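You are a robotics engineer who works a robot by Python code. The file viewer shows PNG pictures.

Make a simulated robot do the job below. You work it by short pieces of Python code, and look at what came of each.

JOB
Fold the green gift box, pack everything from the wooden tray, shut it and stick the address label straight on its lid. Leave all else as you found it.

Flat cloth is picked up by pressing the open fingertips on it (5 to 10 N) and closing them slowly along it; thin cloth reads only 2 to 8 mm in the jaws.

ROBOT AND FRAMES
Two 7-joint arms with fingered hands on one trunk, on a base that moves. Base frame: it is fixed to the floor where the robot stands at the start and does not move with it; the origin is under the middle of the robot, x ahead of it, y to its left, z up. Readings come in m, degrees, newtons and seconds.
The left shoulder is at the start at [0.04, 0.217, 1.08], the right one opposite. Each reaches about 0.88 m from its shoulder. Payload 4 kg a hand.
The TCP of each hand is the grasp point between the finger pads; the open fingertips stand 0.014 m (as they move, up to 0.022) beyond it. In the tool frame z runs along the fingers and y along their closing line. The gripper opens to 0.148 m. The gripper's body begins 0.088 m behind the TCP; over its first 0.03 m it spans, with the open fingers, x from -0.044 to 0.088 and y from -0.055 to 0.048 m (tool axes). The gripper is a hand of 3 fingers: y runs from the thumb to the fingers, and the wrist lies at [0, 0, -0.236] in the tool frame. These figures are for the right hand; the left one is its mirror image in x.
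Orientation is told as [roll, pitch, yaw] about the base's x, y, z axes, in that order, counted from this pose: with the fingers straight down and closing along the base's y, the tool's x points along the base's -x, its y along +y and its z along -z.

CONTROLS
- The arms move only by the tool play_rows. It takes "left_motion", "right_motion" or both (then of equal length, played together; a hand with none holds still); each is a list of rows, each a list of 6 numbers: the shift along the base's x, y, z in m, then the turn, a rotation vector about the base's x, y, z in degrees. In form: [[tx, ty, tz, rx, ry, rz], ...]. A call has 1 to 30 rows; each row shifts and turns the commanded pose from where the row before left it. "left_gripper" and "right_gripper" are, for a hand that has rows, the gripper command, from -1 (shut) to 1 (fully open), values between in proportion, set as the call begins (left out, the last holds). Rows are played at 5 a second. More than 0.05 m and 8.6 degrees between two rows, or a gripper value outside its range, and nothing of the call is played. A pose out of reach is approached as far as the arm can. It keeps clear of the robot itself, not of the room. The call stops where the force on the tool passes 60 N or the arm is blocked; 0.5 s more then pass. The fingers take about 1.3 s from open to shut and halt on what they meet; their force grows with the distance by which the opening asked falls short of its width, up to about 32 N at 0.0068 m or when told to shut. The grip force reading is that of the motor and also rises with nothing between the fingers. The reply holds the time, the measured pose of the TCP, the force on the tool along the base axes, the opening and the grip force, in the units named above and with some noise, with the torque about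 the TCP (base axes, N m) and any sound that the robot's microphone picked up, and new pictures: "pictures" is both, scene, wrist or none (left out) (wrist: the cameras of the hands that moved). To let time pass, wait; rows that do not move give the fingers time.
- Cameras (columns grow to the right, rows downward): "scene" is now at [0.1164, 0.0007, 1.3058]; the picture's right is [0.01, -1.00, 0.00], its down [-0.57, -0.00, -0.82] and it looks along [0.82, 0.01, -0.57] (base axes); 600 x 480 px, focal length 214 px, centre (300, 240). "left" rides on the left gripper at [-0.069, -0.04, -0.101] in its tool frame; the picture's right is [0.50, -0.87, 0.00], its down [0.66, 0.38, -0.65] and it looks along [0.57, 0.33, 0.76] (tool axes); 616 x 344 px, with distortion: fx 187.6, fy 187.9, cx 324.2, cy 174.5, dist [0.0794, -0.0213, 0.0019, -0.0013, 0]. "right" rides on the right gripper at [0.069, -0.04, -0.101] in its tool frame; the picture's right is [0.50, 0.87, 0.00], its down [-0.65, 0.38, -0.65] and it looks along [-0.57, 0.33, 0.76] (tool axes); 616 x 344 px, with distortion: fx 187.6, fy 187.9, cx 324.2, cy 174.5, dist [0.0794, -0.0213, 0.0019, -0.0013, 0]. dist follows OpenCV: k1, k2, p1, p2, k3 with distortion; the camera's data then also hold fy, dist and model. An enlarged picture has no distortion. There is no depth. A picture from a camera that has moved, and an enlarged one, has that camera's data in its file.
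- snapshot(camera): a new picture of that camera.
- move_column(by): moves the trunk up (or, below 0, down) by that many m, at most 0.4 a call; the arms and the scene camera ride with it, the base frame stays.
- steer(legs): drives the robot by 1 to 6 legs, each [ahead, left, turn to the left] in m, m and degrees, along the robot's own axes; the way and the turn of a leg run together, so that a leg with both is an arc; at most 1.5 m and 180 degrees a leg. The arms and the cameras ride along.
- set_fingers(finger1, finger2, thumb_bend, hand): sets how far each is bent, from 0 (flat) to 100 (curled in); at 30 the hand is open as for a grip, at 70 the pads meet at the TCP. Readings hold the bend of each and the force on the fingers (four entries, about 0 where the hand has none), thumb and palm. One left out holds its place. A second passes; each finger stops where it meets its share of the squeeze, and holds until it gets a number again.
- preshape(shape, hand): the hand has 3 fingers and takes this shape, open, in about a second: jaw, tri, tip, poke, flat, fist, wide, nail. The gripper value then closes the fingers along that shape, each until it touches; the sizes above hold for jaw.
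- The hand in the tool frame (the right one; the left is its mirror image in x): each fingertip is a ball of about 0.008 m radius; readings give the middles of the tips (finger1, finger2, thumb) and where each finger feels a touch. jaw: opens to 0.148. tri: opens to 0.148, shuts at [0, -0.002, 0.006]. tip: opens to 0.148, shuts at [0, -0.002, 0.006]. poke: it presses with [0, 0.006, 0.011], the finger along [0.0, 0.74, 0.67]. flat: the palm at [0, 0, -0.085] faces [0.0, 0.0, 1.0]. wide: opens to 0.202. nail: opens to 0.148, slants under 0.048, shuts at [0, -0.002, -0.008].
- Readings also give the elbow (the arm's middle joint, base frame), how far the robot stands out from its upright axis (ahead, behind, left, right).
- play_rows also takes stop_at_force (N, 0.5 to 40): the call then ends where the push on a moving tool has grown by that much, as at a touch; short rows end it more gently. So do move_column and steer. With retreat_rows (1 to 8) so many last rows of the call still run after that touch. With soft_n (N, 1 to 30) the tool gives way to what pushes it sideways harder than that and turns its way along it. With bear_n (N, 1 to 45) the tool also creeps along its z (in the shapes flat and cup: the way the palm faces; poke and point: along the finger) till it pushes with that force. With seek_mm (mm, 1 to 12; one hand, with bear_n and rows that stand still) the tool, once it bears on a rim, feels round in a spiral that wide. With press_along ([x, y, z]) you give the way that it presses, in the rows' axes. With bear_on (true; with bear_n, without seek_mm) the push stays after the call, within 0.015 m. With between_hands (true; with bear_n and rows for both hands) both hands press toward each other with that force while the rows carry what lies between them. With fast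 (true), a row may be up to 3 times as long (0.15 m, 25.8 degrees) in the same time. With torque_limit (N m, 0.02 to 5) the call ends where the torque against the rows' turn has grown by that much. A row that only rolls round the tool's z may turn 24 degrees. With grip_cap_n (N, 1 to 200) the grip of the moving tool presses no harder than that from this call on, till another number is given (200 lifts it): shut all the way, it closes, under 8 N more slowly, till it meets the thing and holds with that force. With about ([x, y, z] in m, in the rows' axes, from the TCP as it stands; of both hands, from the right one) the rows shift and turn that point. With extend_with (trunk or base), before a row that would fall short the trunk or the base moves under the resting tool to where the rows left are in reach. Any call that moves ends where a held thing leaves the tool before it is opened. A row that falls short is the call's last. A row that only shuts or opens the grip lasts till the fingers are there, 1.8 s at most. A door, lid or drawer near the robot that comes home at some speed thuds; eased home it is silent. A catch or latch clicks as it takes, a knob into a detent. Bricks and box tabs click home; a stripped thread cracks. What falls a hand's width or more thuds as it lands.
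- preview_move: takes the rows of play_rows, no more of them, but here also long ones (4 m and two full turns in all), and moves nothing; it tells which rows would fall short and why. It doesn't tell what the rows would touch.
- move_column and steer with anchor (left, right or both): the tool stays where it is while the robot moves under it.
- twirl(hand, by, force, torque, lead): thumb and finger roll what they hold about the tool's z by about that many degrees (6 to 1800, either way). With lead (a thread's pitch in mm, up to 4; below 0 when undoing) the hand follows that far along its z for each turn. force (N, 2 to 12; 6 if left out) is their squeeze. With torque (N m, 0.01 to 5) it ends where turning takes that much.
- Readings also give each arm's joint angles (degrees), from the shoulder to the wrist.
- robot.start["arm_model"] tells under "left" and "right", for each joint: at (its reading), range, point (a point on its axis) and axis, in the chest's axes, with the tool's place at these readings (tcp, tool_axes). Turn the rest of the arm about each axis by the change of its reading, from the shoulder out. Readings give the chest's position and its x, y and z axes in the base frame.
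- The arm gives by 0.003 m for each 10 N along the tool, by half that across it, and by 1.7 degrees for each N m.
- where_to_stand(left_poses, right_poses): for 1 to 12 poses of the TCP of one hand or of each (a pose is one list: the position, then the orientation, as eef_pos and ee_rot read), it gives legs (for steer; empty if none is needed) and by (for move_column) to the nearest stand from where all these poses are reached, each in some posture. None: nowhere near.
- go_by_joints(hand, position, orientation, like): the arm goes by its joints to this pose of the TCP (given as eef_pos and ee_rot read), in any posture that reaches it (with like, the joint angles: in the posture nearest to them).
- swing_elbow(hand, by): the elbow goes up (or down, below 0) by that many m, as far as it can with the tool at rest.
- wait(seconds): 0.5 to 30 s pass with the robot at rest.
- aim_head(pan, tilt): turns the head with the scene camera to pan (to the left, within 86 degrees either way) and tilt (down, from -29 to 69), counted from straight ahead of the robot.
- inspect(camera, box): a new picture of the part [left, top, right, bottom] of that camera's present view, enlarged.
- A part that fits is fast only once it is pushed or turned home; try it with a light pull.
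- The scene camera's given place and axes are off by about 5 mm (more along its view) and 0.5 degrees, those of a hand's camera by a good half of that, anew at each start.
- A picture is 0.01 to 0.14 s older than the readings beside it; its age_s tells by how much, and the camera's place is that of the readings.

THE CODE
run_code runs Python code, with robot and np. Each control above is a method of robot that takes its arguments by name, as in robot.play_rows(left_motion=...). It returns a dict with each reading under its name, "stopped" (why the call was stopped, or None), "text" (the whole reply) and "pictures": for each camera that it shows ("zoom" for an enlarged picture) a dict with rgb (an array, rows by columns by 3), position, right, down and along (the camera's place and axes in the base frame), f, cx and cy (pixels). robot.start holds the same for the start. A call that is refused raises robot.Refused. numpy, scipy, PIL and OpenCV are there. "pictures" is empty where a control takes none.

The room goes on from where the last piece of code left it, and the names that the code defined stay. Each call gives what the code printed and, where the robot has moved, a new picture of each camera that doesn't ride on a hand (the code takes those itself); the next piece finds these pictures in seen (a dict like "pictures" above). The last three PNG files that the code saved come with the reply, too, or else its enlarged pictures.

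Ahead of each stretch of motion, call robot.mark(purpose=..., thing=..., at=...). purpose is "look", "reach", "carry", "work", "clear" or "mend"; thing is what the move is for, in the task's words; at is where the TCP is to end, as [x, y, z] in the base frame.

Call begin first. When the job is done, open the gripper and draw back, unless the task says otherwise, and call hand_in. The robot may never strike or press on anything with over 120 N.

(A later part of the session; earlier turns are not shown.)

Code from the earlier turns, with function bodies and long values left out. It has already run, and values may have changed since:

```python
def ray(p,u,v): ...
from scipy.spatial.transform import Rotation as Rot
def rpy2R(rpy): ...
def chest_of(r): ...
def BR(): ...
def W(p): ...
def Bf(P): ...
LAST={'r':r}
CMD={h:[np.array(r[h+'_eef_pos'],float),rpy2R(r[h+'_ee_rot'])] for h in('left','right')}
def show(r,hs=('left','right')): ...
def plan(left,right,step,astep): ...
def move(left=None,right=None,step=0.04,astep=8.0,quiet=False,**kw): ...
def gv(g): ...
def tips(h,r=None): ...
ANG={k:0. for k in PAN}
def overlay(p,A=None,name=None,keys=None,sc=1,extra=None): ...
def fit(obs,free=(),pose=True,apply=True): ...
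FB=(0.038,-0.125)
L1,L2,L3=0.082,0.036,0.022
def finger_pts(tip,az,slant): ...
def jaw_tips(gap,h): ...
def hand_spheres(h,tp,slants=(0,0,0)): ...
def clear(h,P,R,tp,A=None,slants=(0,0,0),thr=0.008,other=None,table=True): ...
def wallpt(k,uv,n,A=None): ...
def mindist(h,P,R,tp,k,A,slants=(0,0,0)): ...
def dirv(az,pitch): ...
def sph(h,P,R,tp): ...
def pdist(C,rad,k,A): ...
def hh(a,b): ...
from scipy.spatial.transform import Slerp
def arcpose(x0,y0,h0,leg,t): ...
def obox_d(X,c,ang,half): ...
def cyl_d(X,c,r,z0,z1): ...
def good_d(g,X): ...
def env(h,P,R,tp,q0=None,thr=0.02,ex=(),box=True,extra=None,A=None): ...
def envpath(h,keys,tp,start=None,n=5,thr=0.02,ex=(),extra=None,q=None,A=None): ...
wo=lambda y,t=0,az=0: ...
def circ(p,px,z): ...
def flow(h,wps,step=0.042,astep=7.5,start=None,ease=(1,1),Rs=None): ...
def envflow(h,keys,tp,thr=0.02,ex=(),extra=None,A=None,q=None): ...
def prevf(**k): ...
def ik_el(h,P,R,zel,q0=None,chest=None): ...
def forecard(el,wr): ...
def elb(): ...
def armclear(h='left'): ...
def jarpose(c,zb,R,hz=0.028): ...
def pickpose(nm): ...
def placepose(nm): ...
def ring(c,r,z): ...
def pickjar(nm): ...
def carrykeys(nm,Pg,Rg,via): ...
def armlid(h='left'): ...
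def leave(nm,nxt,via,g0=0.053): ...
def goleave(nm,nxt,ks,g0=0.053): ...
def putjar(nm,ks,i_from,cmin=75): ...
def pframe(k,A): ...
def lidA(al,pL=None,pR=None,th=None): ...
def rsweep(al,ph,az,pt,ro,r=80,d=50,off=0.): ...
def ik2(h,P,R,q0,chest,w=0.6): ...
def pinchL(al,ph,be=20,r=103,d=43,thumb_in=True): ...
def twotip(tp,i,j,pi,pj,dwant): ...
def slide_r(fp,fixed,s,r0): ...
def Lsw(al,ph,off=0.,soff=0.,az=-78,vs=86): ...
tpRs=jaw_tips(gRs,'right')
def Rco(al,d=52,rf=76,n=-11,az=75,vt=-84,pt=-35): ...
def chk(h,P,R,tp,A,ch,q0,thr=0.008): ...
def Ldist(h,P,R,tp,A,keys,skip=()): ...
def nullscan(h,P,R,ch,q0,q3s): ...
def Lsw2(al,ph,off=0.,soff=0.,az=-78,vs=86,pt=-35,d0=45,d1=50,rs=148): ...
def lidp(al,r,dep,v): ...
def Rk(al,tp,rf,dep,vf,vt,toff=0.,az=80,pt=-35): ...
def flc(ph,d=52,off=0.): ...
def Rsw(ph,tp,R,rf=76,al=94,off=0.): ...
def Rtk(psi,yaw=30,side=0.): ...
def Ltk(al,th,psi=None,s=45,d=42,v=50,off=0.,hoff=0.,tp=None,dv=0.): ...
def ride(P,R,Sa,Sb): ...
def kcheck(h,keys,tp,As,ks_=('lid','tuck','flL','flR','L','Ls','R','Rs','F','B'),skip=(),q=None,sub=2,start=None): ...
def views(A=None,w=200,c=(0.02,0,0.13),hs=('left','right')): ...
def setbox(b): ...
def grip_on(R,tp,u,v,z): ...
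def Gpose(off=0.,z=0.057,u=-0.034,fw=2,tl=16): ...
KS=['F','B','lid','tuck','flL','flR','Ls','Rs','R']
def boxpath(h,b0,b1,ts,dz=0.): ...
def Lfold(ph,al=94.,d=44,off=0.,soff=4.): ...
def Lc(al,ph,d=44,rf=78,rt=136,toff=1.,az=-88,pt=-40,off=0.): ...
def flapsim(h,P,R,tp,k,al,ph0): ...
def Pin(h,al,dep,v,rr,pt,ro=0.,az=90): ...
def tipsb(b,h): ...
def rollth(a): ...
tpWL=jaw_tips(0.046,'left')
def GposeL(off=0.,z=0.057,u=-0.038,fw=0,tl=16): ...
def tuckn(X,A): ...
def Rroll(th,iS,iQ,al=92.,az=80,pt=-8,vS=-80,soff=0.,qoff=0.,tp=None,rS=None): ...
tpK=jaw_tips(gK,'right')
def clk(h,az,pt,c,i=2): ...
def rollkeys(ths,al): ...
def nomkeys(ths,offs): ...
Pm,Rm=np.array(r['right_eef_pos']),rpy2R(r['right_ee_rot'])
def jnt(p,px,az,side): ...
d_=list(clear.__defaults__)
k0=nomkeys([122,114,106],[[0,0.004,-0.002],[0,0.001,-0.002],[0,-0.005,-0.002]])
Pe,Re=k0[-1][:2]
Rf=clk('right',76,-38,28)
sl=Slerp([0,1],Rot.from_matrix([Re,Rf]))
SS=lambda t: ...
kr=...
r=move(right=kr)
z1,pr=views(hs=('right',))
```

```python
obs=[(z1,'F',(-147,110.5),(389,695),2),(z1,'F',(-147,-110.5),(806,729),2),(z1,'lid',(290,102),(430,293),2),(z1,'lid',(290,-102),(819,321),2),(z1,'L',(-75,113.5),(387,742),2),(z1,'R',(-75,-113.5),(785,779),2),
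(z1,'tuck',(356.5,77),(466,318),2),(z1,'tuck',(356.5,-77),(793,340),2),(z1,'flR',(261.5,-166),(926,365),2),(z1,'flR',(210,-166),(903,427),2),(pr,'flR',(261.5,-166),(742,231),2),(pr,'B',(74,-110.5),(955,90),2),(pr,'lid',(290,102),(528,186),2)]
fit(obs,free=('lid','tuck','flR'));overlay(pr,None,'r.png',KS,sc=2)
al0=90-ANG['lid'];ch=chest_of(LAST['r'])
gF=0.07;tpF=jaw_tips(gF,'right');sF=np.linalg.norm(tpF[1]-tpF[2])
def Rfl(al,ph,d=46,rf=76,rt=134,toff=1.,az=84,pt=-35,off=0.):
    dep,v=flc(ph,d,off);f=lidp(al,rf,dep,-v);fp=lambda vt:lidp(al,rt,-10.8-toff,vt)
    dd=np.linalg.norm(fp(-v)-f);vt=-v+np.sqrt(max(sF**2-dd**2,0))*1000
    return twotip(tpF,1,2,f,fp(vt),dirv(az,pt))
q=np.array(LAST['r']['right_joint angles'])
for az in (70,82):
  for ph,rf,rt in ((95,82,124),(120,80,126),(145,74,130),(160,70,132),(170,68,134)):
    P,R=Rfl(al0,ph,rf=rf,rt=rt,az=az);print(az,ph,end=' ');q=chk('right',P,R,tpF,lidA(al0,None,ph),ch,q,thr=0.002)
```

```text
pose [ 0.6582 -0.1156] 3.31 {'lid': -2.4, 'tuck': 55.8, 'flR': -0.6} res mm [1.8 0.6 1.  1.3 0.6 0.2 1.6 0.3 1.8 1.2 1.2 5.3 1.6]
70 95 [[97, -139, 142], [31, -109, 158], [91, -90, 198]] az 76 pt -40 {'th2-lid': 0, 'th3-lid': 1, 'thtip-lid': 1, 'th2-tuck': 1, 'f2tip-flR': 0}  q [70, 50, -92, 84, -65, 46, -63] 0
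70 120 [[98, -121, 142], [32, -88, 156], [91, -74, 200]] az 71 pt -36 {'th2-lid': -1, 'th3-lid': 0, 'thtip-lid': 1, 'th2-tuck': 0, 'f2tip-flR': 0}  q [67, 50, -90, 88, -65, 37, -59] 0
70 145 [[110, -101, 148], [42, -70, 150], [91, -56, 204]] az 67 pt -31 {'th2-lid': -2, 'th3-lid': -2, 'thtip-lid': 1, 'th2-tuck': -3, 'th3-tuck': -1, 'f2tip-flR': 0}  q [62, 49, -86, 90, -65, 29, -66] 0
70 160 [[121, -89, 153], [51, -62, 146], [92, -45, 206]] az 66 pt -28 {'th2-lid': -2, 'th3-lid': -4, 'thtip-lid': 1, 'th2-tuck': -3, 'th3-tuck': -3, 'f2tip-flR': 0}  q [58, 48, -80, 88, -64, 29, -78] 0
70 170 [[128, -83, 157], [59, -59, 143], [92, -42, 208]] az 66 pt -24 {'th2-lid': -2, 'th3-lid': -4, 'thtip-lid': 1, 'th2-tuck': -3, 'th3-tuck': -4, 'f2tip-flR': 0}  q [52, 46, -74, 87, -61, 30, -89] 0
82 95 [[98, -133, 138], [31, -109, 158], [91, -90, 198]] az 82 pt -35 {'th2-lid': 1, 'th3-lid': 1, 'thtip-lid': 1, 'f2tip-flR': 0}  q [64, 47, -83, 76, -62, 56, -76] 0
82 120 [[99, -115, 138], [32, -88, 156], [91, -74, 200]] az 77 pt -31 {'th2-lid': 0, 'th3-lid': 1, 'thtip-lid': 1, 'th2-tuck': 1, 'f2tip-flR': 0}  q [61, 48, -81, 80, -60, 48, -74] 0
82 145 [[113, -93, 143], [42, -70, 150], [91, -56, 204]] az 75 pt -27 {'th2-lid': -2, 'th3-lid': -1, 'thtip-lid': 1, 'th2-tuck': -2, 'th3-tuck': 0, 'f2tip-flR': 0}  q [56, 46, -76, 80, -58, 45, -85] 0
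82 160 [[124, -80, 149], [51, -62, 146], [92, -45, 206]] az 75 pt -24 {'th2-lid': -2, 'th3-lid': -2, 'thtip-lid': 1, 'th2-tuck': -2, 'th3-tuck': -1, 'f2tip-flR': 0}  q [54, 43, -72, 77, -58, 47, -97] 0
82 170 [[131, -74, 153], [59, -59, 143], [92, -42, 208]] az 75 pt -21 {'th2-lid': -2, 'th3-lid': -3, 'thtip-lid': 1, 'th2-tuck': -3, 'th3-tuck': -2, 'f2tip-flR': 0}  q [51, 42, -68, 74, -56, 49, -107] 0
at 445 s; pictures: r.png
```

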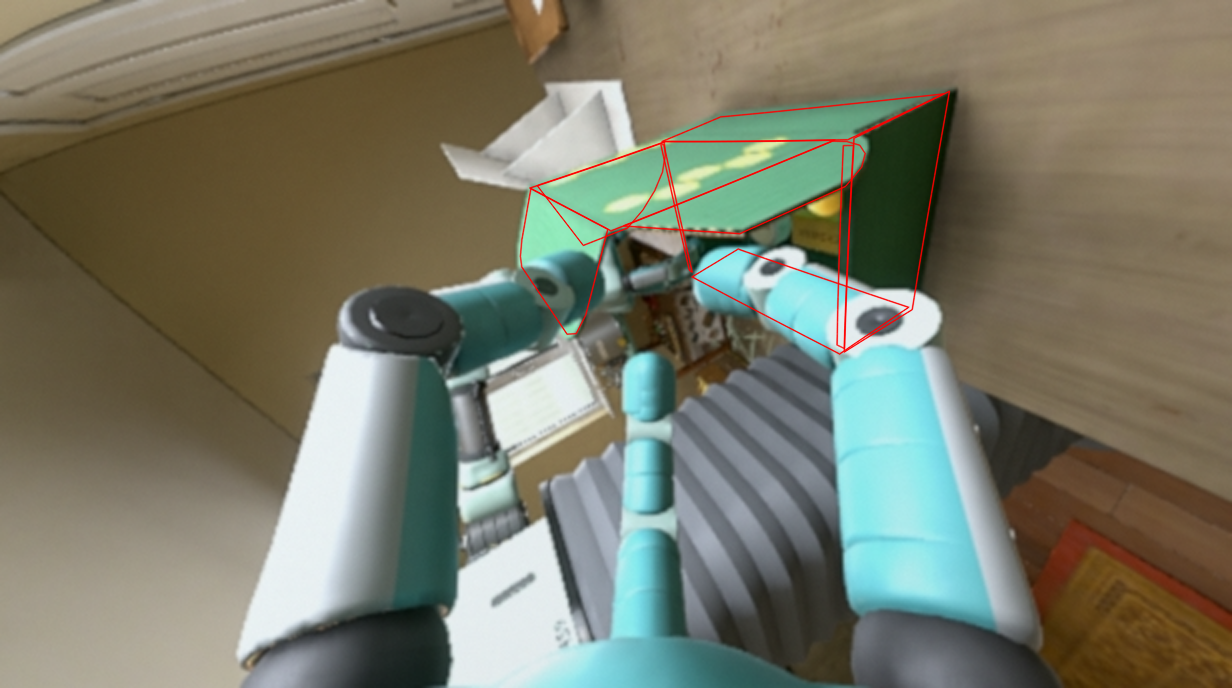

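```python
P95,R95=Rfl(al0,95,rf=82,rt=124,az=70,toff=6)
def Rsweep(ph):
    if ph<=95:
        dep,v=flc(ph,46);R=Slerp([0,1],Rot.from_matrix([clk('right',72,-42,20),R95]))(np.clip((ph+20)/100,0,1)).as_matrix()
        return W(lidp(al0,np.interp(ph,[0,95],[88,82]),dep,-v))-R@tpF[1],R
    x=[95,120,145,160,174];return Rfl(al0,ph,rf=np.interp(ph,x,[82,80,74,70,68]),rt=np.interp(ph,x,[124,126,130,132,134]),az=np.interp(ph,x,[70,74,80,82,84]),toff=np.interp(ph,x,[6,5,4,3.5,3]))
Ps,Rs_=Rsweep(-28);sl=Slerp([0,1],Rot.from_matrix([CMD['right'][1],Rs_]));SS=lambda t:sl(t).as_matrix()
kr0=flow('right',[(W([0.11,-0.185,0.24]),SS(0.7)),(Ps+BR()@[0.004,-0.012,0.025],Rs_),(Ps,Rs_)],step=0.028,ease=(1,0))
phs=[-12,4,20,36,52,68,83,97,110,122,134,145,155,163,169,173]
kr1=[(*Rsweep(ph),1) for ph in phs]
kcheck('right',kr0,tpF,{});kcheck('right',kr1,tpF,[lidA(al0,None,max(p,0)) for p in phs],skip=('f2tip','f23'));prevf(right=kr0+kr1)
print(min(hh(sph('right',a[0],a[1],tpF),sph('left',*CMD['left'],tpWL)) for a in kr1))
```

```text
0 [77, -181, 240] 25.8 f1tip flR card  [73, 53, -88, 70, -52, 72, -70] 0
1 [90, -183, 240] 36.6 f1tip flR card  [75, 52, -89, 71, -55, 69, -69] 0
2 [106, -185, 240] 39.5 f2tip flR card  [77, 52, -90, 71, -59, 66, -68] 0
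3 [125, -182, 234] 28.7 f2tip flR card  [78, 49, -91, 68, -61, 65, -68] 0
4 [145, -172, 215] 17.3 f23 flR card  [76, 45, -91, 63, -62, 63, -70] 0
5 [153, -161, 193] 6.1 f22 flR card  [75, 42, -91, 61, -63, 60, -70] 0
6 [149, -150, 171] -8.4 f22 flR card  [72, 41, -91, 61, -62, 57, -70] 0
0 [138, -158, 171] -9.5 f22 flR card  [72, 44, -91, 65, -61, 55, -69] 0
1 [125, -163, 171] -5.6 f22 flR card  [71, 47, -90, 69, -60, 52, -68] 0
2 [112, -164, 171] -9.5 f22 flR card  [69, 50, -90, 74, -59, 49, -66] 0
3 [99, -161, 170] -6.7 f22 flR card  [67, 52, -89, 78, -58, 45, -64] 0
4 [87, -155, 169] -1.3 f22 flR card  [66, 53, -88, 82, -58, 41, -62] 0
5 [78, -147, 168] 3.9 f22 flR card  [64, 54, -88, 86, -57, 37, -60] 0
6 [72, -136, 167] 8.7 f22 flR card  [64, 55, -88, 88, -57, 34, -57] 0
7 [69, -125, 167] 5.2 thtip lid card  [64, 54, -89, 90, -57, 32, -55] 0
8 [69, -114, 166] 2.2 th3 lid card  [62, 53, -88, 90, -57, 30, -57] 0
9 [71, -104, 166] 0.1 th2 lid card  [60, 52, -85, 90, -56, 29, -60] 0
10 [75, -95, 166] -1.1 th2 lid card  [55, 51, -79, 89, -53, 29, -69] 0
11 [79, -87, 166] -1.6 th2 lid card  [49, 49, -72, 86, -51, 31, -80] 0
12 [85, -77, 167] -0.9 th2 lid card  [50, 46, -71, 81, -52, 39, -91] 0
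13 [89, -69, 168] -0.7 th2 tuck card  [51, 43, -70, 77, -54, 45, -100] 0
14 [93, -64, 169] -0.5 th2 tuck card  [53, 42, -70, 74, -55, 50, -106] 0
15 [95, -61, 170] -0.5 th2 tuck card  [53, 40, -70, 71, -55, 52, -110] 0
every row is in reach
(137, 'f2tip', 'f21')
at 445 s; pictures: scene
```

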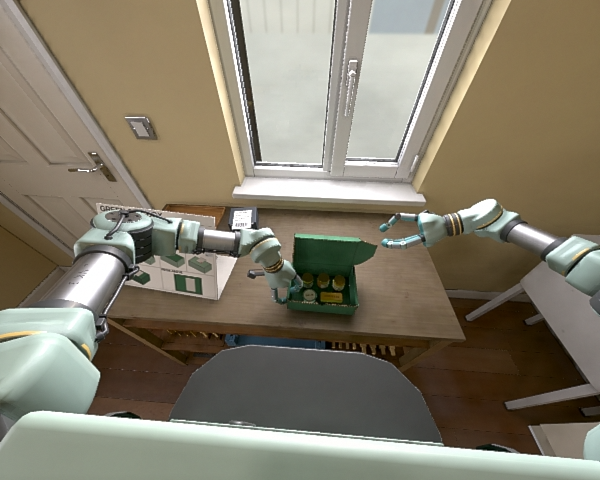

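```python
def Rsweep2(ph):
    P,R=Rsweep(ph);return P+BR()@[np.interp(ph,[-28,-12,4,36,60],[0.022,0.02,0.015,0.005,0]),0,0],R
Ps,Rs_=Rsweep2(-20)
kr0=flow('right',[(W([0.12,-0.185,0.24]),SS(0.7)),(Ps+BR()@[0.003,-0.012,0.03],Rs_),(Ps,Rs_)],step=0.028,ease=(1,0))
phs=[-6,10,25,40,55,70,84,97,110,122,134,145,155,163,169,173]
kr1=[(*Rsweep2(ph),1) for ph in phs];ph=0
for k in kr0+kr1:
    s=flapsim('right',k[0],k[1],tpF,'flR',al0,ph);ph=s[0];print(s)
prevf(right=kr0+kr1)
```

```text
(np.float64(0.0), 'f1tip', 27, (128, 95, -10))
(np.float64(0.0), 'f1tip', 41, (131, 100, -29))
(np.float64(0.0), 'f2tip', 37, (161, 69, 8))
(np.float64(0.0), 'f2tip', 32, (154, 67, -15))
(np.float64(0.0), 'f22', 30, (146, 71, -24))
(np.float64(0.0), 'f22', 21, (133, 70, -24))
(np.float64(0.0), 'f21', 3, (120, 73, -10))
(np.float64(3.0), 'f22', 0, (111, 69, -8))
(np.float64(16.0), 'f22', 0, (106, 67, -9))
(np.float64(29.0), 'f22', 0, (101, 65, -10))
(np.float64(42.0), 'f22', 0, (95, 62, -9))
(np.float64(55.0), 'f22', 0, (94, 65, -10))
(np.float64(70.0), 'f2tip', 0, (84, 46, -9))
(np.float64(84.0), 'f2tip', 0, (83, 46, -9))
(np.float64(97.0), 'f2tip', 0, (82, 46, -9))
(np.float64(110.0), 'f2tip', 0, (81, 46, -9))
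(np.float64(122.0), 'f2tip', 0, (80, 46, -9))
(np.float64(134.0), 'f2tip', 0, (77, 46, -9))
(np.float64(145.0), 'f2tip', 0, (74, 46, -9))
(np.float64(155.0), 'f2tip', 0, (71, 46, -9))
(np.float64(163.0), 'f2tip', 0, (70, 46, -9))
(np.float64(169.0), 'f2tip', 0, (69, 46, -9))
(np.float64(173.0), 'f2tip', 0, (68, 46, -9))
every row is in reach
at 445 s; pictures: scene
```

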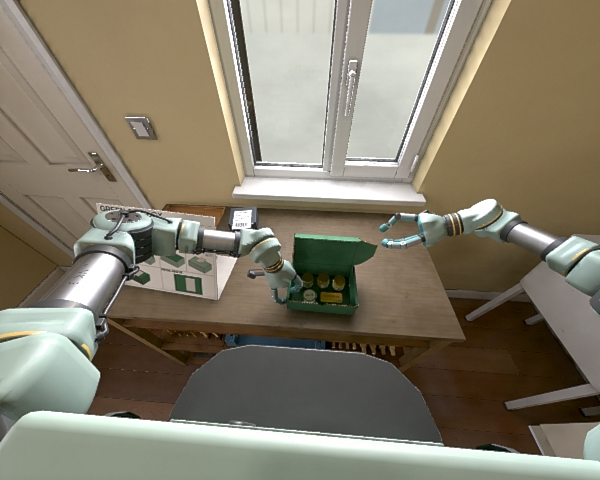

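```python
robot.mark(purpose='work',thing='right flap of the lid',at=[float(x) for x in kr1[-1][0]])
r=move(right=kr0+kr1[:11],right_gripper=gv(gF));show(r,['left']);print((Bf(tips('right'))*1000).round(),r['right_touch'])
z1,pr=views({'flR':134},hs=('right',))
```

```text
t 449.5 stopped: None
  > right joints allow a turn about the tool's z of: [320.0, -110.0]
right box mm [ 74.9 -94.6 166.6] W [ 0.7384 -0.2057  0.9866] err [0.3 0.2 0.6] rot [-63.1, -12.7, 152.9] F(box) [ 1.9 -1.2  2.9] gap 0.07 gf 0.1 ff [0.0, 2.5, 0.0, 0.0, 0.0, 0.0]
   q [55.0, 51.2, -79.3, 89.3, -55.0, 28.8, -66.9] elbow [0.4509, -0.5647, 1.1878]
t 449.5 stopped: None
  > right joints allow a turn about the tool's z of: [320.0, -110.0]
left box mm [-39.9 106.5  68.3] W [ 0.6122 -0.0115  0.8883] err [ 1.2 -0.1  1.3] rot [8.2, 13.4, 124.7] F(box) [-0.1  0.  -0.2] gap 0.0413 gf 8.7 ff [7.9, 9.0, 0.1, 0.0, 0.9, 0.0]
   q [74.6, 27.8, -107.2, 98.1, -119.9, 62.6, 85.3] elbow [0.4929, 0.2831, 1.2267]
[[ 100. -114.  137.]
 [  36.  -78.  154.]
 [  94.  -77.  201.]] [None, [-0.0609, 0.0379, -0.0451], None]
at 450 s; pictures: scene, z.png, r.png
```

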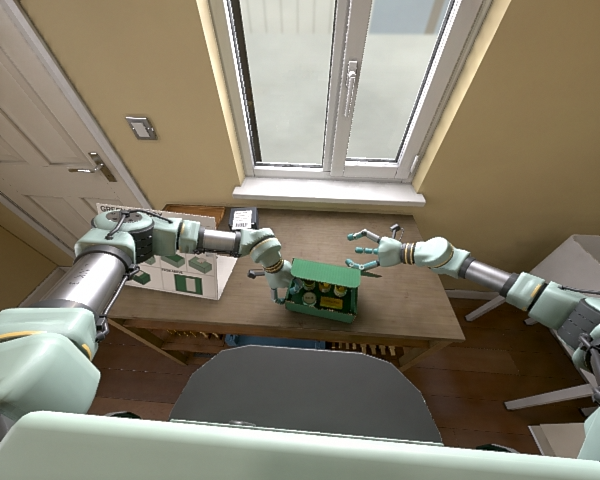

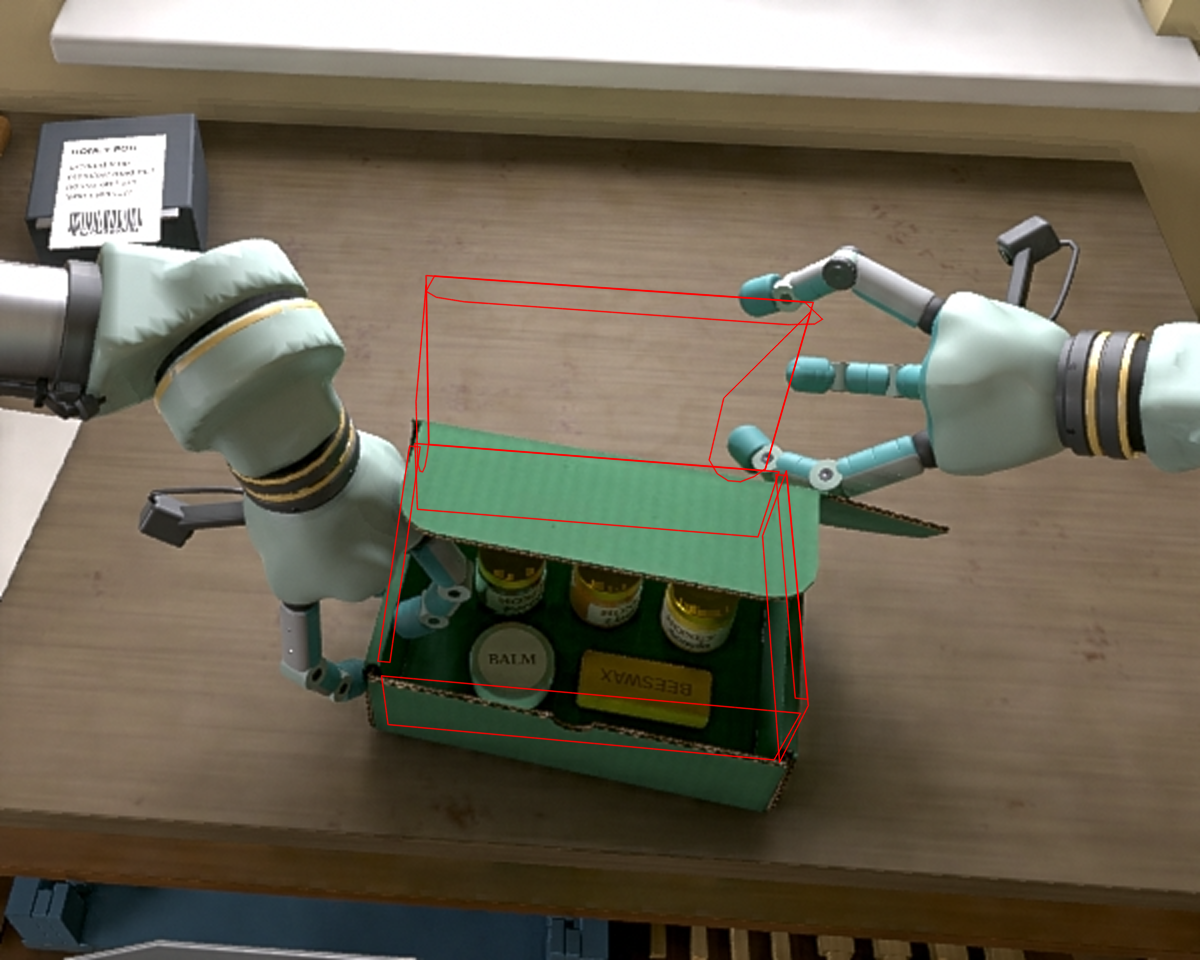

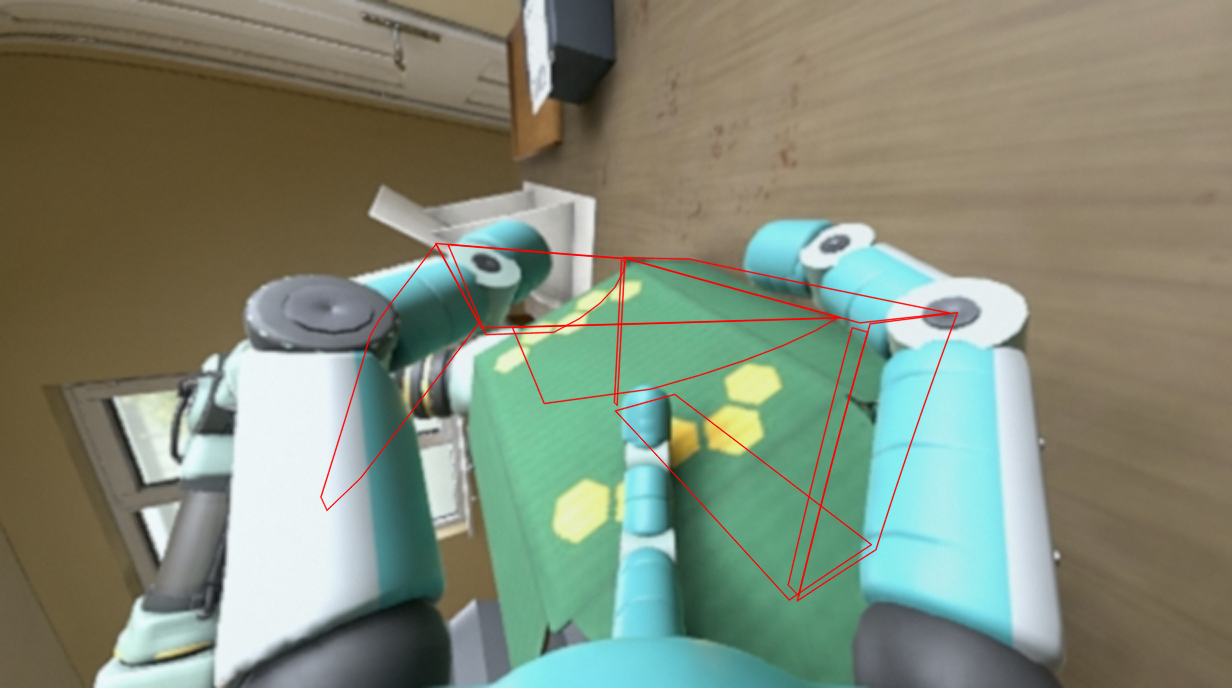

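```python
P0,R0_=CMD['right'];Rf=clk('right',76,-36,8);sl=Slerp([0,1],Rot.from_matrix([R0_,Rf]));SS=lambda t:sl(t).as_matrix()
kr=flow('right',[(W([0.108,-0.125,0.175]),SS(0.1)),(W([0.124,-0.17,0.195]),SS(0.3)),(W([0.11,-0.215,0.218]),SS(0.65)),(W([0.075,-0.225,0.22]),Rf)],step=0.022)
for k in kr: print((Bf(k[0]+tpF@k[1].T)*1000).round().astype(int).tolist(),Ldist('right',k[0],k[1],tpF,{},['flR'])[:2])
prevf(right=kr)
robot.mark(purpose='mend',thing='right flap of the lid',at=[float(x) for x in kr[-1][0]])
r=move(right=kr);show(r,['left'])
z1,pr=views(hs=('right',))
```

```text
[[108, -120, 138], [45, -83, 154], [102, -83, 202]] (np.float64(10.2), np.str_('th2'))
[[121, -130, 141], [58, -94, 157], [115, -93, 205]] (np.float64(12.6), np.str_('f2tip'))
[[134, -144, 146], [70, -109, 161], [127, -107, 210]] (np.float64(-0.6), np.str_('f2tip'))
[[143, -161, 153], [79, -126, 168], [135, -122, 216]] (np.float64(-8.8), np.str_('f2tip'))
[[150, -179, 162], [85, -146, 176], [141, -140, 224]] (np.float64(-8.8), np.str_('f23'))
[[150, -198, 171], [84, -165, 184], [140, -157, 233]] (np.float64(-6.2), np.str_('f2tip'))
[[146, -217, 183], [79, -187, 195], [135, -175, 243]] (np.float64(12.5), np.str_('f2tip'))
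[[140, -233, 191], [72, -204, 202], [127, -190, 250]] (np.float64(31.8), np.str_('f2tip'))
[[127, -240, 194], [58, -214, 203], [112, -196, 251]] (np.float64(46.0), np.str_('f2tip'))
[[113, -243, 195], [43, -219, 203], [96, -197, 251]] (np.float64(57.2), np.str_('f2tip'))
[[105, -244, 195], [35, -220, 203], [88, -197, 251]] (np.float64(60.7), np.str_('thtip'))
every row is in reach
t 452.3 stopped: None
  > right joints allow a turn about the tool's z of: [290.0, -80.0]
right box mm [  75.3 -225.5  220.2] W [ 0.7464 -0.3363  1.0402] err [ 0.4 -0.4  0.2] rot [-53.7, -6.5, 164.5] F(box) [ 1.1 -0.3  1. ] gap 0.0697 gf 0.1 ff [0.0, 0.0, 0.0, 0.0, 0.0, 0.0]
   q [67.8, 58.6, -81.7, 76.0, -61.2, 65.0, -90.9] elbow [0.4475, -0.5954, 1.2487]
t 452.3 stopped: None
  > right joints allow a turn about the tool's z of: [290.0, -80.0]
left box mm [-39.8 106.4  68.3] W [ 0.6123 -0.0116  0.8883] err [ 1.3 -0.2  1.3] rot [8.2, 13.4, 124.7] F(box) [-0.9 -1.1  0.7] gap 0.0408 gf 8.9 ff [7.4, 9.1, 0.0, 0.0, 1.4, 0.0]
   q [74.5, 27.8, -107.2, 97.9, -120.0, 62.5, 85.3] elbow [0.494, 0.2837, 1.2295]
at 452 s; pictures: scene, z.png, r.png
```

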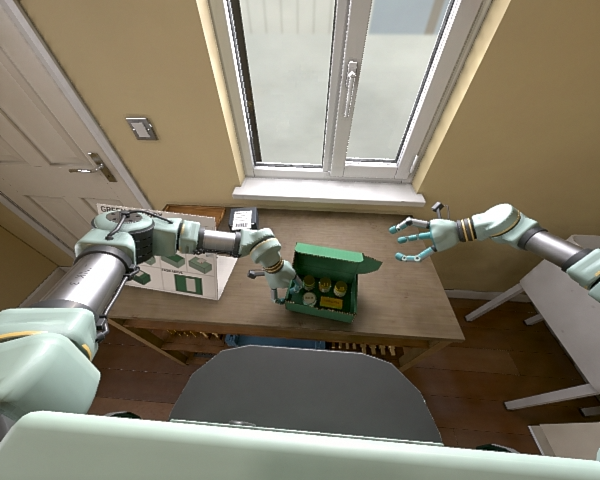

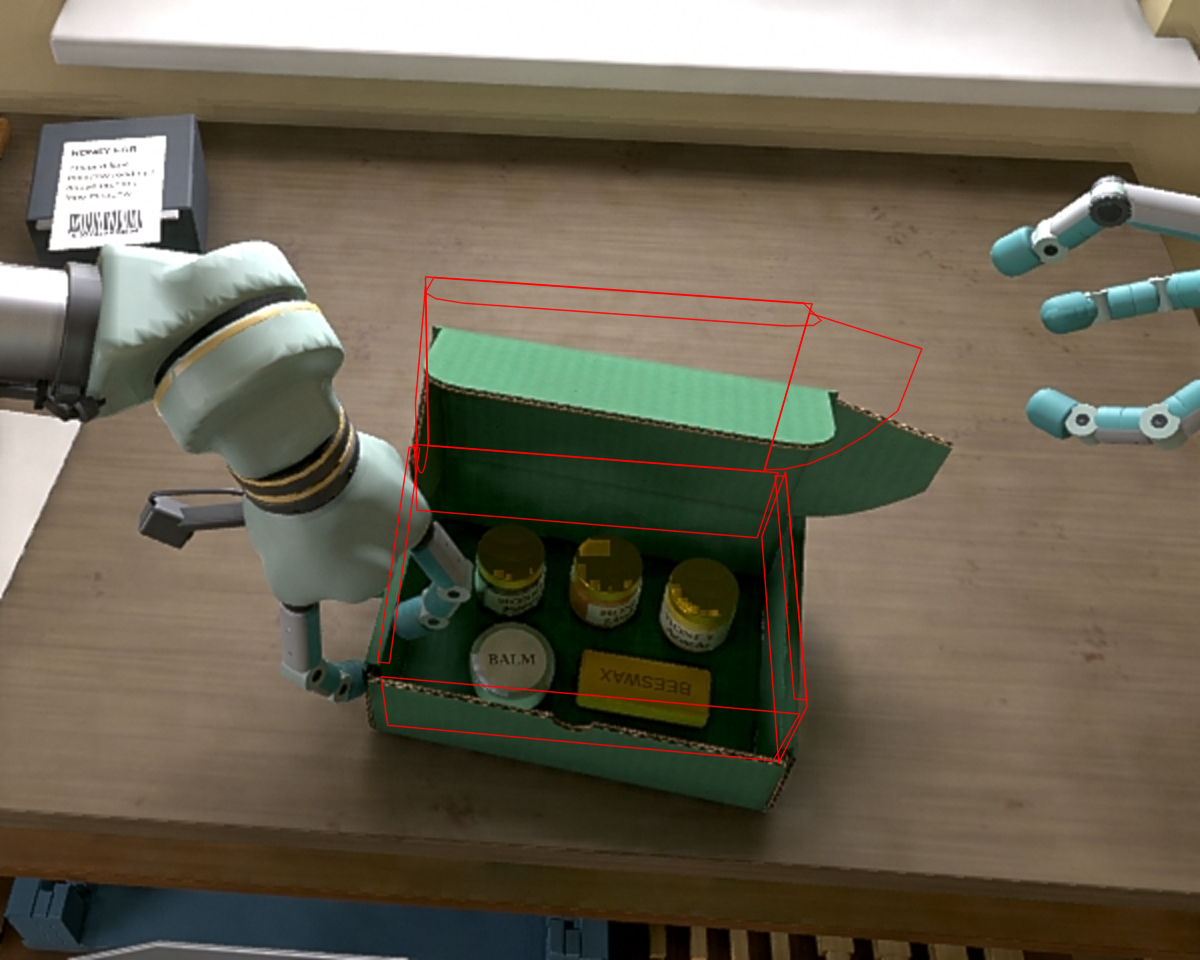

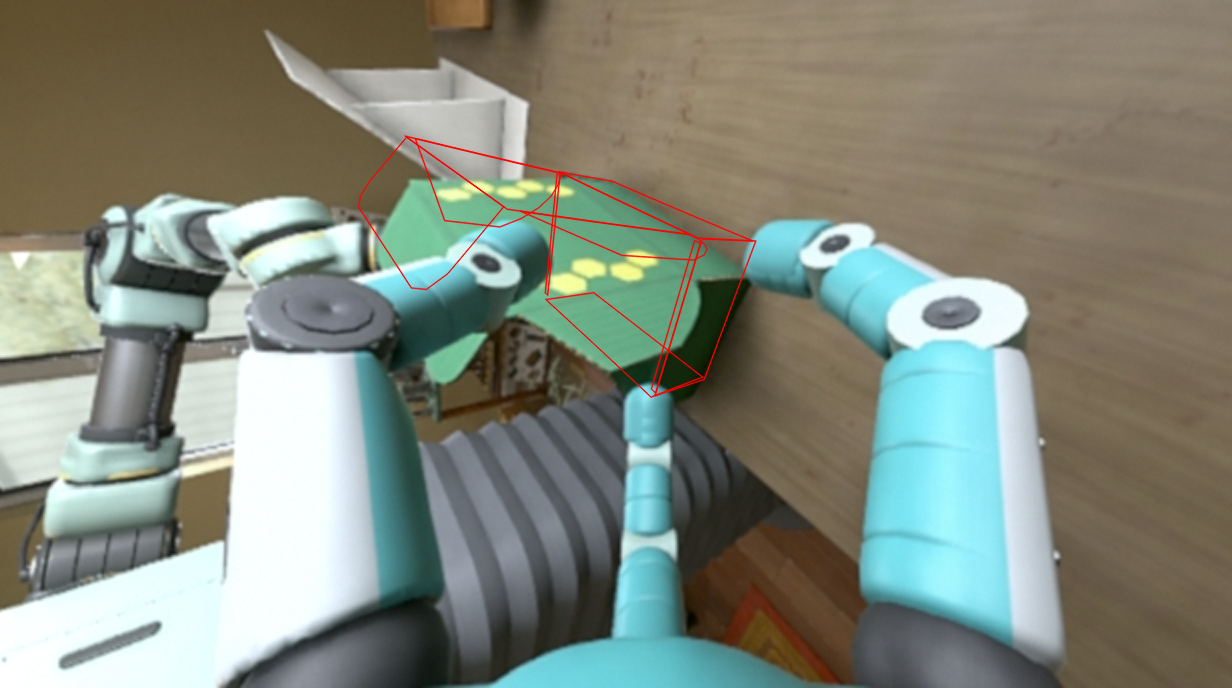

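```python
obs=[(z1,'F',(-147,110.5),(374,675),2),(z1,'F',(-147,-110.5),(789,760),2),(z1,'lid',(290,102),(435,328),2),(z1,'lid',(290,-102),(835,393),2),(z1,'L',(-75,113.5),(372,724),2),(z1,'R',(-75,-113.5),(769,808),2),
(z1,'tuck',(356.5,77),(463,389),2),(z1,'tuck',(356.5,-77),(799,444),2),(z1,'flR',(261.5,-166),(950,445),2),(z1,'flR',(210,-166),(924,492),2),(pr,'flR',(261.5,-166),(611,371),2),(pr,'lid',(290,102),(411,181),2),(pr,'B',(146.5,-110.5),(700,283),2)]
fit(obs,free=('lid','tuck','flR'));overlay(pr,None,'r.png',KS,sc=2);al0=90-ANG['lid'];ch=chest_of(LAST['r'])
gF=0.0764;tpF=jaw_tips(gF,'right');sF=np.linalg.norm(tpF[0]-tpF[2])
def Rs3(al,ph,d=46,ds=14,vs=-87,soff=0.,off=0.,az=74,pt=-35,th=None):
    A=lidA(al,None,ph,th);S=wallpt('tuck',(290+ds,vs),8.6+soff,A)
    dep,v=flc(ph,d,off);fp=lambda r:lidp(al,r,dep,-v);r=slide_r(fp,S,sF,(30,146))
    P,R=twotip(tpF,0,2,fp(r),S,dirv(az,pt));return P,R,A,r
q=np.array(LAST['r']['right_joint angles'])
for al,ph,so,off in ((al0,-25,8,0),(al0+3,-10,0,0),(88,0,0,0),(91,20,0,0),(92,45,0,0),(92,70,0,0),(92,95,0,0),(94,120,3,0),(98,145,8,0),(102,168,10,0)):
    P,R,A,rr=Rs3(al,ph,soff=so,off=off);A['flR']=max(ph,0);print(round(al),ph,round(rr),end=' ');q=chk('right',P,R,tpF,A,ch,q,thr=0.003)
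```

```text
pose [ 0.6442 -0.1196] -3.56 {'lid': 9.9, 'tuck': 54.2, 'flR': 3.2} res mm [2.1 1.1 1.4 1.7 1.1 0.7 1.6 2.1 2.4 1.9 0.9 2.3 4.5]
80 -25 104 [[85, -139, 182], [14, -136, 146], [30, -87, 207]] az 63 pt -40 {'th2-tuck': -9, 'th3-tuck': -1}  q [49, 61, -70, 114, -119, 38, -52] 0
83 -10 103 [[80, -145, 179], [5, -129, 158], [41, -87, 216]] az 64 pt -43 {'th2-tuck': -6, 'th3-tuck': -9, 'thtip-tuck': 0}  q [50, 60, -68, 114, -120, 45, -39] 0
88 0 101 [[81, -148, 175], [6, -123, 165], [53, -87, 219]] az 64 pt -45 {'th2-tuck': -5, 'th3-tuck': -9, 'thtip-tuck': 0, 'f12-flR': 1, 'f13-flR': 1, 'f1tip-flR': 0}  q [51, 59, -67, 113, -119, 49, -32] 0
91 20 95 [[70, -149, 170], [-1, -113, 175], [60, -87, 219]] az 68 pt -47 {'th2-tuck': -4, 'th3-tuck': -9, 'thtip-tuck': 0, 'f13-flR': 2, 'f1tip-flR': 0}  q [52, 57, -65, 112, -118, 55, -21] 0
92 45 87 [[52, -142, 163], [-10, -98, 188], [63, -87, 220]] az 73 pt -44 {'th2-tuck': -3, 'th3-tuck': -8, 'thtip-tuck': 0, 'f1tip-flR': 0}  q [49, 57, -62, 110, -110, 54, -12] 0
92 70 80 [[37, -128, 156], [-14, -82, 197], [63, -87, 220]] az 74 pt -36 {'th2-tuck': -4, 'th3-tuck': -9, 'thtip-tuck': 0, 'f1tip-flR': 0}  q [41, 57, -57, 109, -102, 46, -6] 0
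92 95 74 [[30, -109, 150], [-13, -67, 203], [63, -87, 220]] az 70 pt -24 {'th2-tuck': -3, 'th3-tuck': -8, 'thtip-tuck': 0, 'f1tip-flR': 0}  q [29, 56, -50, 110, -93, 32, -4] 0
94 120 67 [[34, -88, 144], [-6, -54, 205], [66, -87, 218]] az 63 pt -12 {'th2-tuck': 0, 'th3-tuck': -2, 'thtip-tuck': 3, 'f1tip-flR': 0}  q [15, 48, -37, 108, -81, 23, -15] 0
98 145 61 [[48, -70, 140], [6, -44, 203], [73, -87, 214]] az 58 pt 1 {'f1tip-flR': 0, 'thtip-flR': 3}  q [4, 32, -20, 102, -71, 30, -41] 0
102 168 62 [[67, -59, 139], [17, -40, 198], [81, -87, 213]] az 56 pt 12 {'f13-flR': 2, 'f1tip-flR': 0}  q [3, 20, -11, 90, -63, 45, -68] 0
at 452 s; pictures: r.png
```

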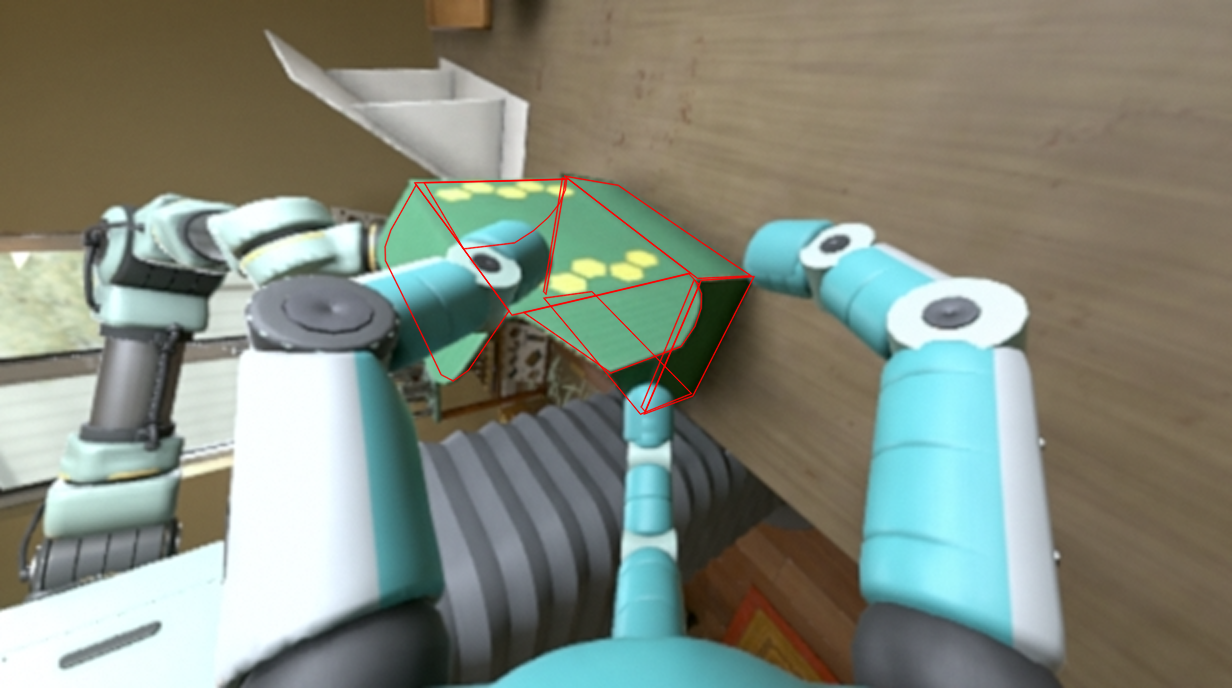

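```python
hand_spheres.__defaults__=((18,18,18),);d_=list(clear.__defaults__);d_[1]=(18,18,18);clear.__defaults__=tuple(d_);mindist.__defaults__=((18,18,18),)
gF=0.136;tpF=jaw_tips(gF,'right');sF=np.linalg.norm(tpF[0]-tpF[2])
def Rs4(al,ph,d=48,rf=90,gapS=0.,below=12,az=75,pt=-35,off=0.):
    A=lidA(al,None,max(ph,0));dep,v=flc(ph,d,off);f=lidp(al,rf,dep,-v);E=wallpt('tuck',(356.5,0),0,A)
    def pose(du):
        S=E+np.array([-du,0,-below/1e3]);S[1]=f[1]+np.sqrt(max(sF**2-(S[0]-f[0])**2-(S[2]-f[2])**2,1e-8))
        return twotip(tpF,0,2,f,S,dirv(az,pt))
    def g(du):
        P,R=pose(du);n,C,rad=sph('right',P,R,tpF);m=np.array([x.startswith('th') for x in n]);return pdist(C[m],rad[m],'tuck',A).min()-gapS/1e3
    du=0.045
    for _ in range(40):
        e=g(du)
        if abs(e)<2e-4: break
        du-=e*0.7
    P,R=pose(du);return P,R,A
q=np.array(LAST['r']['right_joint angles'])
for al,ph,rf,gs,az in ((80,-25,104,8,80),(84,-12,102,0,80),(89,0,100,0,80),(90,20,96,0,78),(90,45,90,0,76),(90,70,84,2,74),(90,95,78,6,72),(92,120,72,10,70),(96,145,66,12,68),(100,168,62,14,66)):
    P,R,A=Rs4(al,ph,rf=rf,gapS=gs,az=az);print(round(al),ph,hh(sph('right',P,R,tpF),sph('left',*CMD['left'],tpWL))[0],end=' ');q=chk('right',P,R,tpF,A,ch,q,thr=0.006)
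```

```text
80 -25 161 [[86, -141, 182], [-32, -159, 126], [-21, -83, 233]] az 79 pt -35 {}  q [57, 64, -82, 107, -74, 34, -97] 0
84 -12 153 [[84, -147, 178], [-41, -144, 137], [-3, -68, 238]] az 73 pt -39 {'th2-tuck': 3, 'th3-tuck': 0, 'thtip-tuck': 4}  q [60, 64, -83, 113, -98, 33, -60] 0
89 0 155 [[83, -150, 175], [-45, -134, 148], [12, -64, 244]] az 72 pt -41 {'th2-tuck': 3, 'th3-tuck': 0, 'thtip-tuck': 4, 'f12-flR': 0, 'f13-flR': 0, 'f1tip-flR': 0}  q [61, 63, -83, 114, -102, 36, -47] 0
90 20 150 [[68, -151, 170], [-59, -119, 156], [14, -56, 245]] az 70 pt -44 {'th2-tuck': 3, 'th3-tuck': 0, 'thtip-tuck': 4, 'f12-flR': 4, 'f13-flR': 2, 'f1tip-flR': 0}  q [60, 62, -81, 118, -115, 40, -28] 0
90 45 139 [[48, -143, 164], [-76, -97, 164], [14, -45, 245]] az 69 pt -45 {'th2-tuck': 3, 'th3-tuck': 0, 'thtip-tuck': 5, 'f13-flR': 4, 'f1tip-flR': 0}  q [58, 61, -79, 122, -124, 45, -12] 0
90 70 126 [[33, -128, 158], [-87, -73, 168], [11, -31, 245]] az 69 pt -44 {'th2-tuck': 4, 'th3-tuck': 2, 'f13-flR': 5, 'f1tip-flR': 0}  q [55, 59, -77, 124, -129, 46, -2] 0
90 95 112 [[25, -108, 152], [-92, -51, 166], [7, -16, 245]] az 69 pt -41 {'f1tip-flR': 0}  q [52, 57, -75, 124, -134, 44, 4] 0
92 120 95 [[30, -87, 148], [-88, -31, 163], [10, -2, 247]] az 69 pt -36 {'f13-flR': 6, 'f1tip-flR': 0}  q [48, 55, -73, 123, -135, 39, 5] 0
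96 145 75 [[45, -69, 144], [-74, -15, 161], [21, 6, 250]] az 70 pt -31 {'f13-flR': 4, 'f1tip-flR': 0}  q [47, 53, -73, 118, -130, 30, 2] 0
100 168 63 [[65, -57, 139], [-57, -10, 156], [32, 3, 251]] az 72 pt -23 {'f12-flR': 6, 'f13-flR': 2, 'f1tip-flR': 0}  q [45, 52, -74, 110, -102, 17, -23] 0
at 452 s; pictures: none, as the robot has not moved
```

```python
X=[-25,-12,0,20,45,70,95,120,145,168]
def K4(ph):
    I=lambda y:float(np.interp(ph,X,y))
    return Rs4(I([80,84,89,91,91,90,90,92,96,100]),ph,rf=I([102,100,98,95,90,84,78,72,66,62]),gapS=I([9,0,0,0,0,2,6,10,12,14]),az=I([80,80,80,78,76,74,72,70,68,66]),off=I([0,0,2,1,0,0,0,0,0,0]))
Ps,Rs_,_=K4(-25);sl=Slerp([0,1],Rot.from_matrix([CMD['right'][1],Rs_]));SS=lambda t:sl(t).as_matrix();print(np.degrees(Rot.from_matrix(Rs_@CMD['right'][1].T).magnitude()),Bf(CMD['right'][0])*1000,Bf(Ps)*1000)
kr0=flow('right',[(Ps-Rs_[:,2]*0.075,SS(0.75)),(Ps-Rs_[:,2]*0.035,Rs_),(Ps,Rs_)],step=0.022,ease=(1,0))
kcheck('right',kr0,tpF,{})
phs=[-18,-12,-6,0,10,22,34,46,58,68];kr1=[(*K4(p)[:2],1) for p in phs]
prevf(right=kr0+kr1);rw,_,n=plan(None,kr0+kr1,0.04,8);print(n,len(kr0+kr1))
```

```text
37.79952201176479 [ 115.0853 -209.5058  220.    ] [   9.9966 -134.4158  182.5175]
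0 [99, -210, 221] 45.7 f2tip flR card  [67, 61, -81, 80, -61, 63, -91] 0
1 [72, -211, 223] 62.2 f2tip flR card  [65, 65, -81, 88, -61, 58, -92] 0
2 [44, -210, 224] 75.4 thtip tuck card  [63, 68, -81, 95, -61, 54, -93] 0
3 [23, -208, 225] 65.2 f1tip flR card  [61, 71, -80, 101, -62, 51, -96] 0
4 [8, -203, 225] 54.6 f1tip flR card  [60, 73, -80, 104, -62, 48, -98] 0
5 [1, -198, 225] 46.8 f1tip flR card  [59, 73, -80, 107, -63, 46, -101] 0
6 [1, -188, 221] 37.6 f1tip flR card  [59, 72, -80, 107, -64, 44, -104] 0
7 [4, -168, 206] 23.6 f1tip flR card  [58, 69, -80, 107, -66, 41, -106] 0
8 [7, -151, 194] 15.4 thtip tuck card  [57, 66, -81, 106, -68, 38, -105] 0
9 [10, -134, 183] 9.9 thtip tuck card  [57, 64, -82, 105, -70, 36, -103] 0
every row is in reach
20 20
at 452 s; pictures: scene
```

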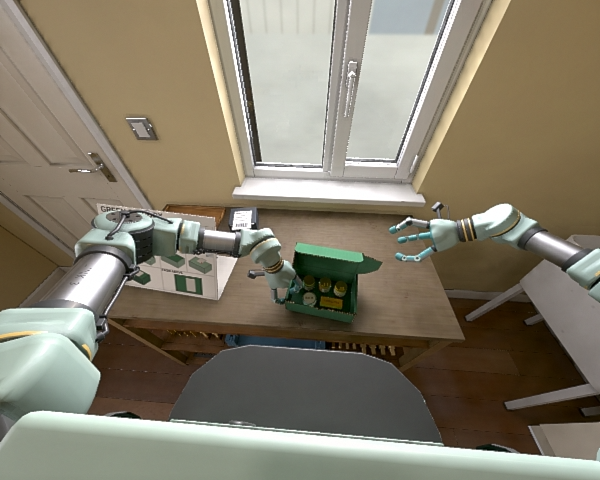

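```python
robot.mark(purpose='mend',thing='right flap of the lid',at=[float(x) for x in kr1[-1][0]])
r=move(right=kr0+kr1[:5],right_gripper=gv(gF));show(r,['left']);print((Bf(tips('right'))*1000).round(),r['right_touch'])
z1,pr=views(lidA(90,None,10),hs=('right',))
```

```text
t 455.8 stopped: None
  > right joints allow a turn about the tool's z of: [220.0, -220.0]
right box mm [  13.4 -116.   193.1] W [ 0.6503 -0.2362  1.0131] err [1.  2.5 0.1] rot [-48.0, 8.8, 166.2] F(box) [ 0.1 -0.9  0.1] gap 0.1356 gf 0.0 ff [0.7, 0.0, 0.0, 0.0, 0.6, 0.0]
   q [69.8, 63.3, -94.5, 115.5, -102.1, 30.3, -38.1] elbow [0.4234, -0.6145, 1.2561]
t 455.8 stopped: None
  > right joints allow a turn about the tool's z of: [220.0, -220.0]
left box mm [-38.4 105.8  68.2] W [ 0.6124 -0.0116  0.8882] err [ 1.4 -0.2  1.2] rot [8.2, 13.5, 124.8] F(box) [-0.3  0.6  0.2] gap 0.0407 gf 8.9 ff [6.6, 8.9, 0.0, 0.1, 2.1, 0.1]
   q [74.5, 27.8, -107.1, 98.0, -120.0, 62.5, 85.4] elbow [0.494, 0.2837, 1.2295]
[[  78. -150.  172.]
 [ -49. -125.  151.]
 [  15.  -60.  245.]] [[0.0588, 0.0351, -0.0183], None, [0.0077, -0.0789, -0.0147]]
at 456 s; pictures: scene, z.png, r.png
```

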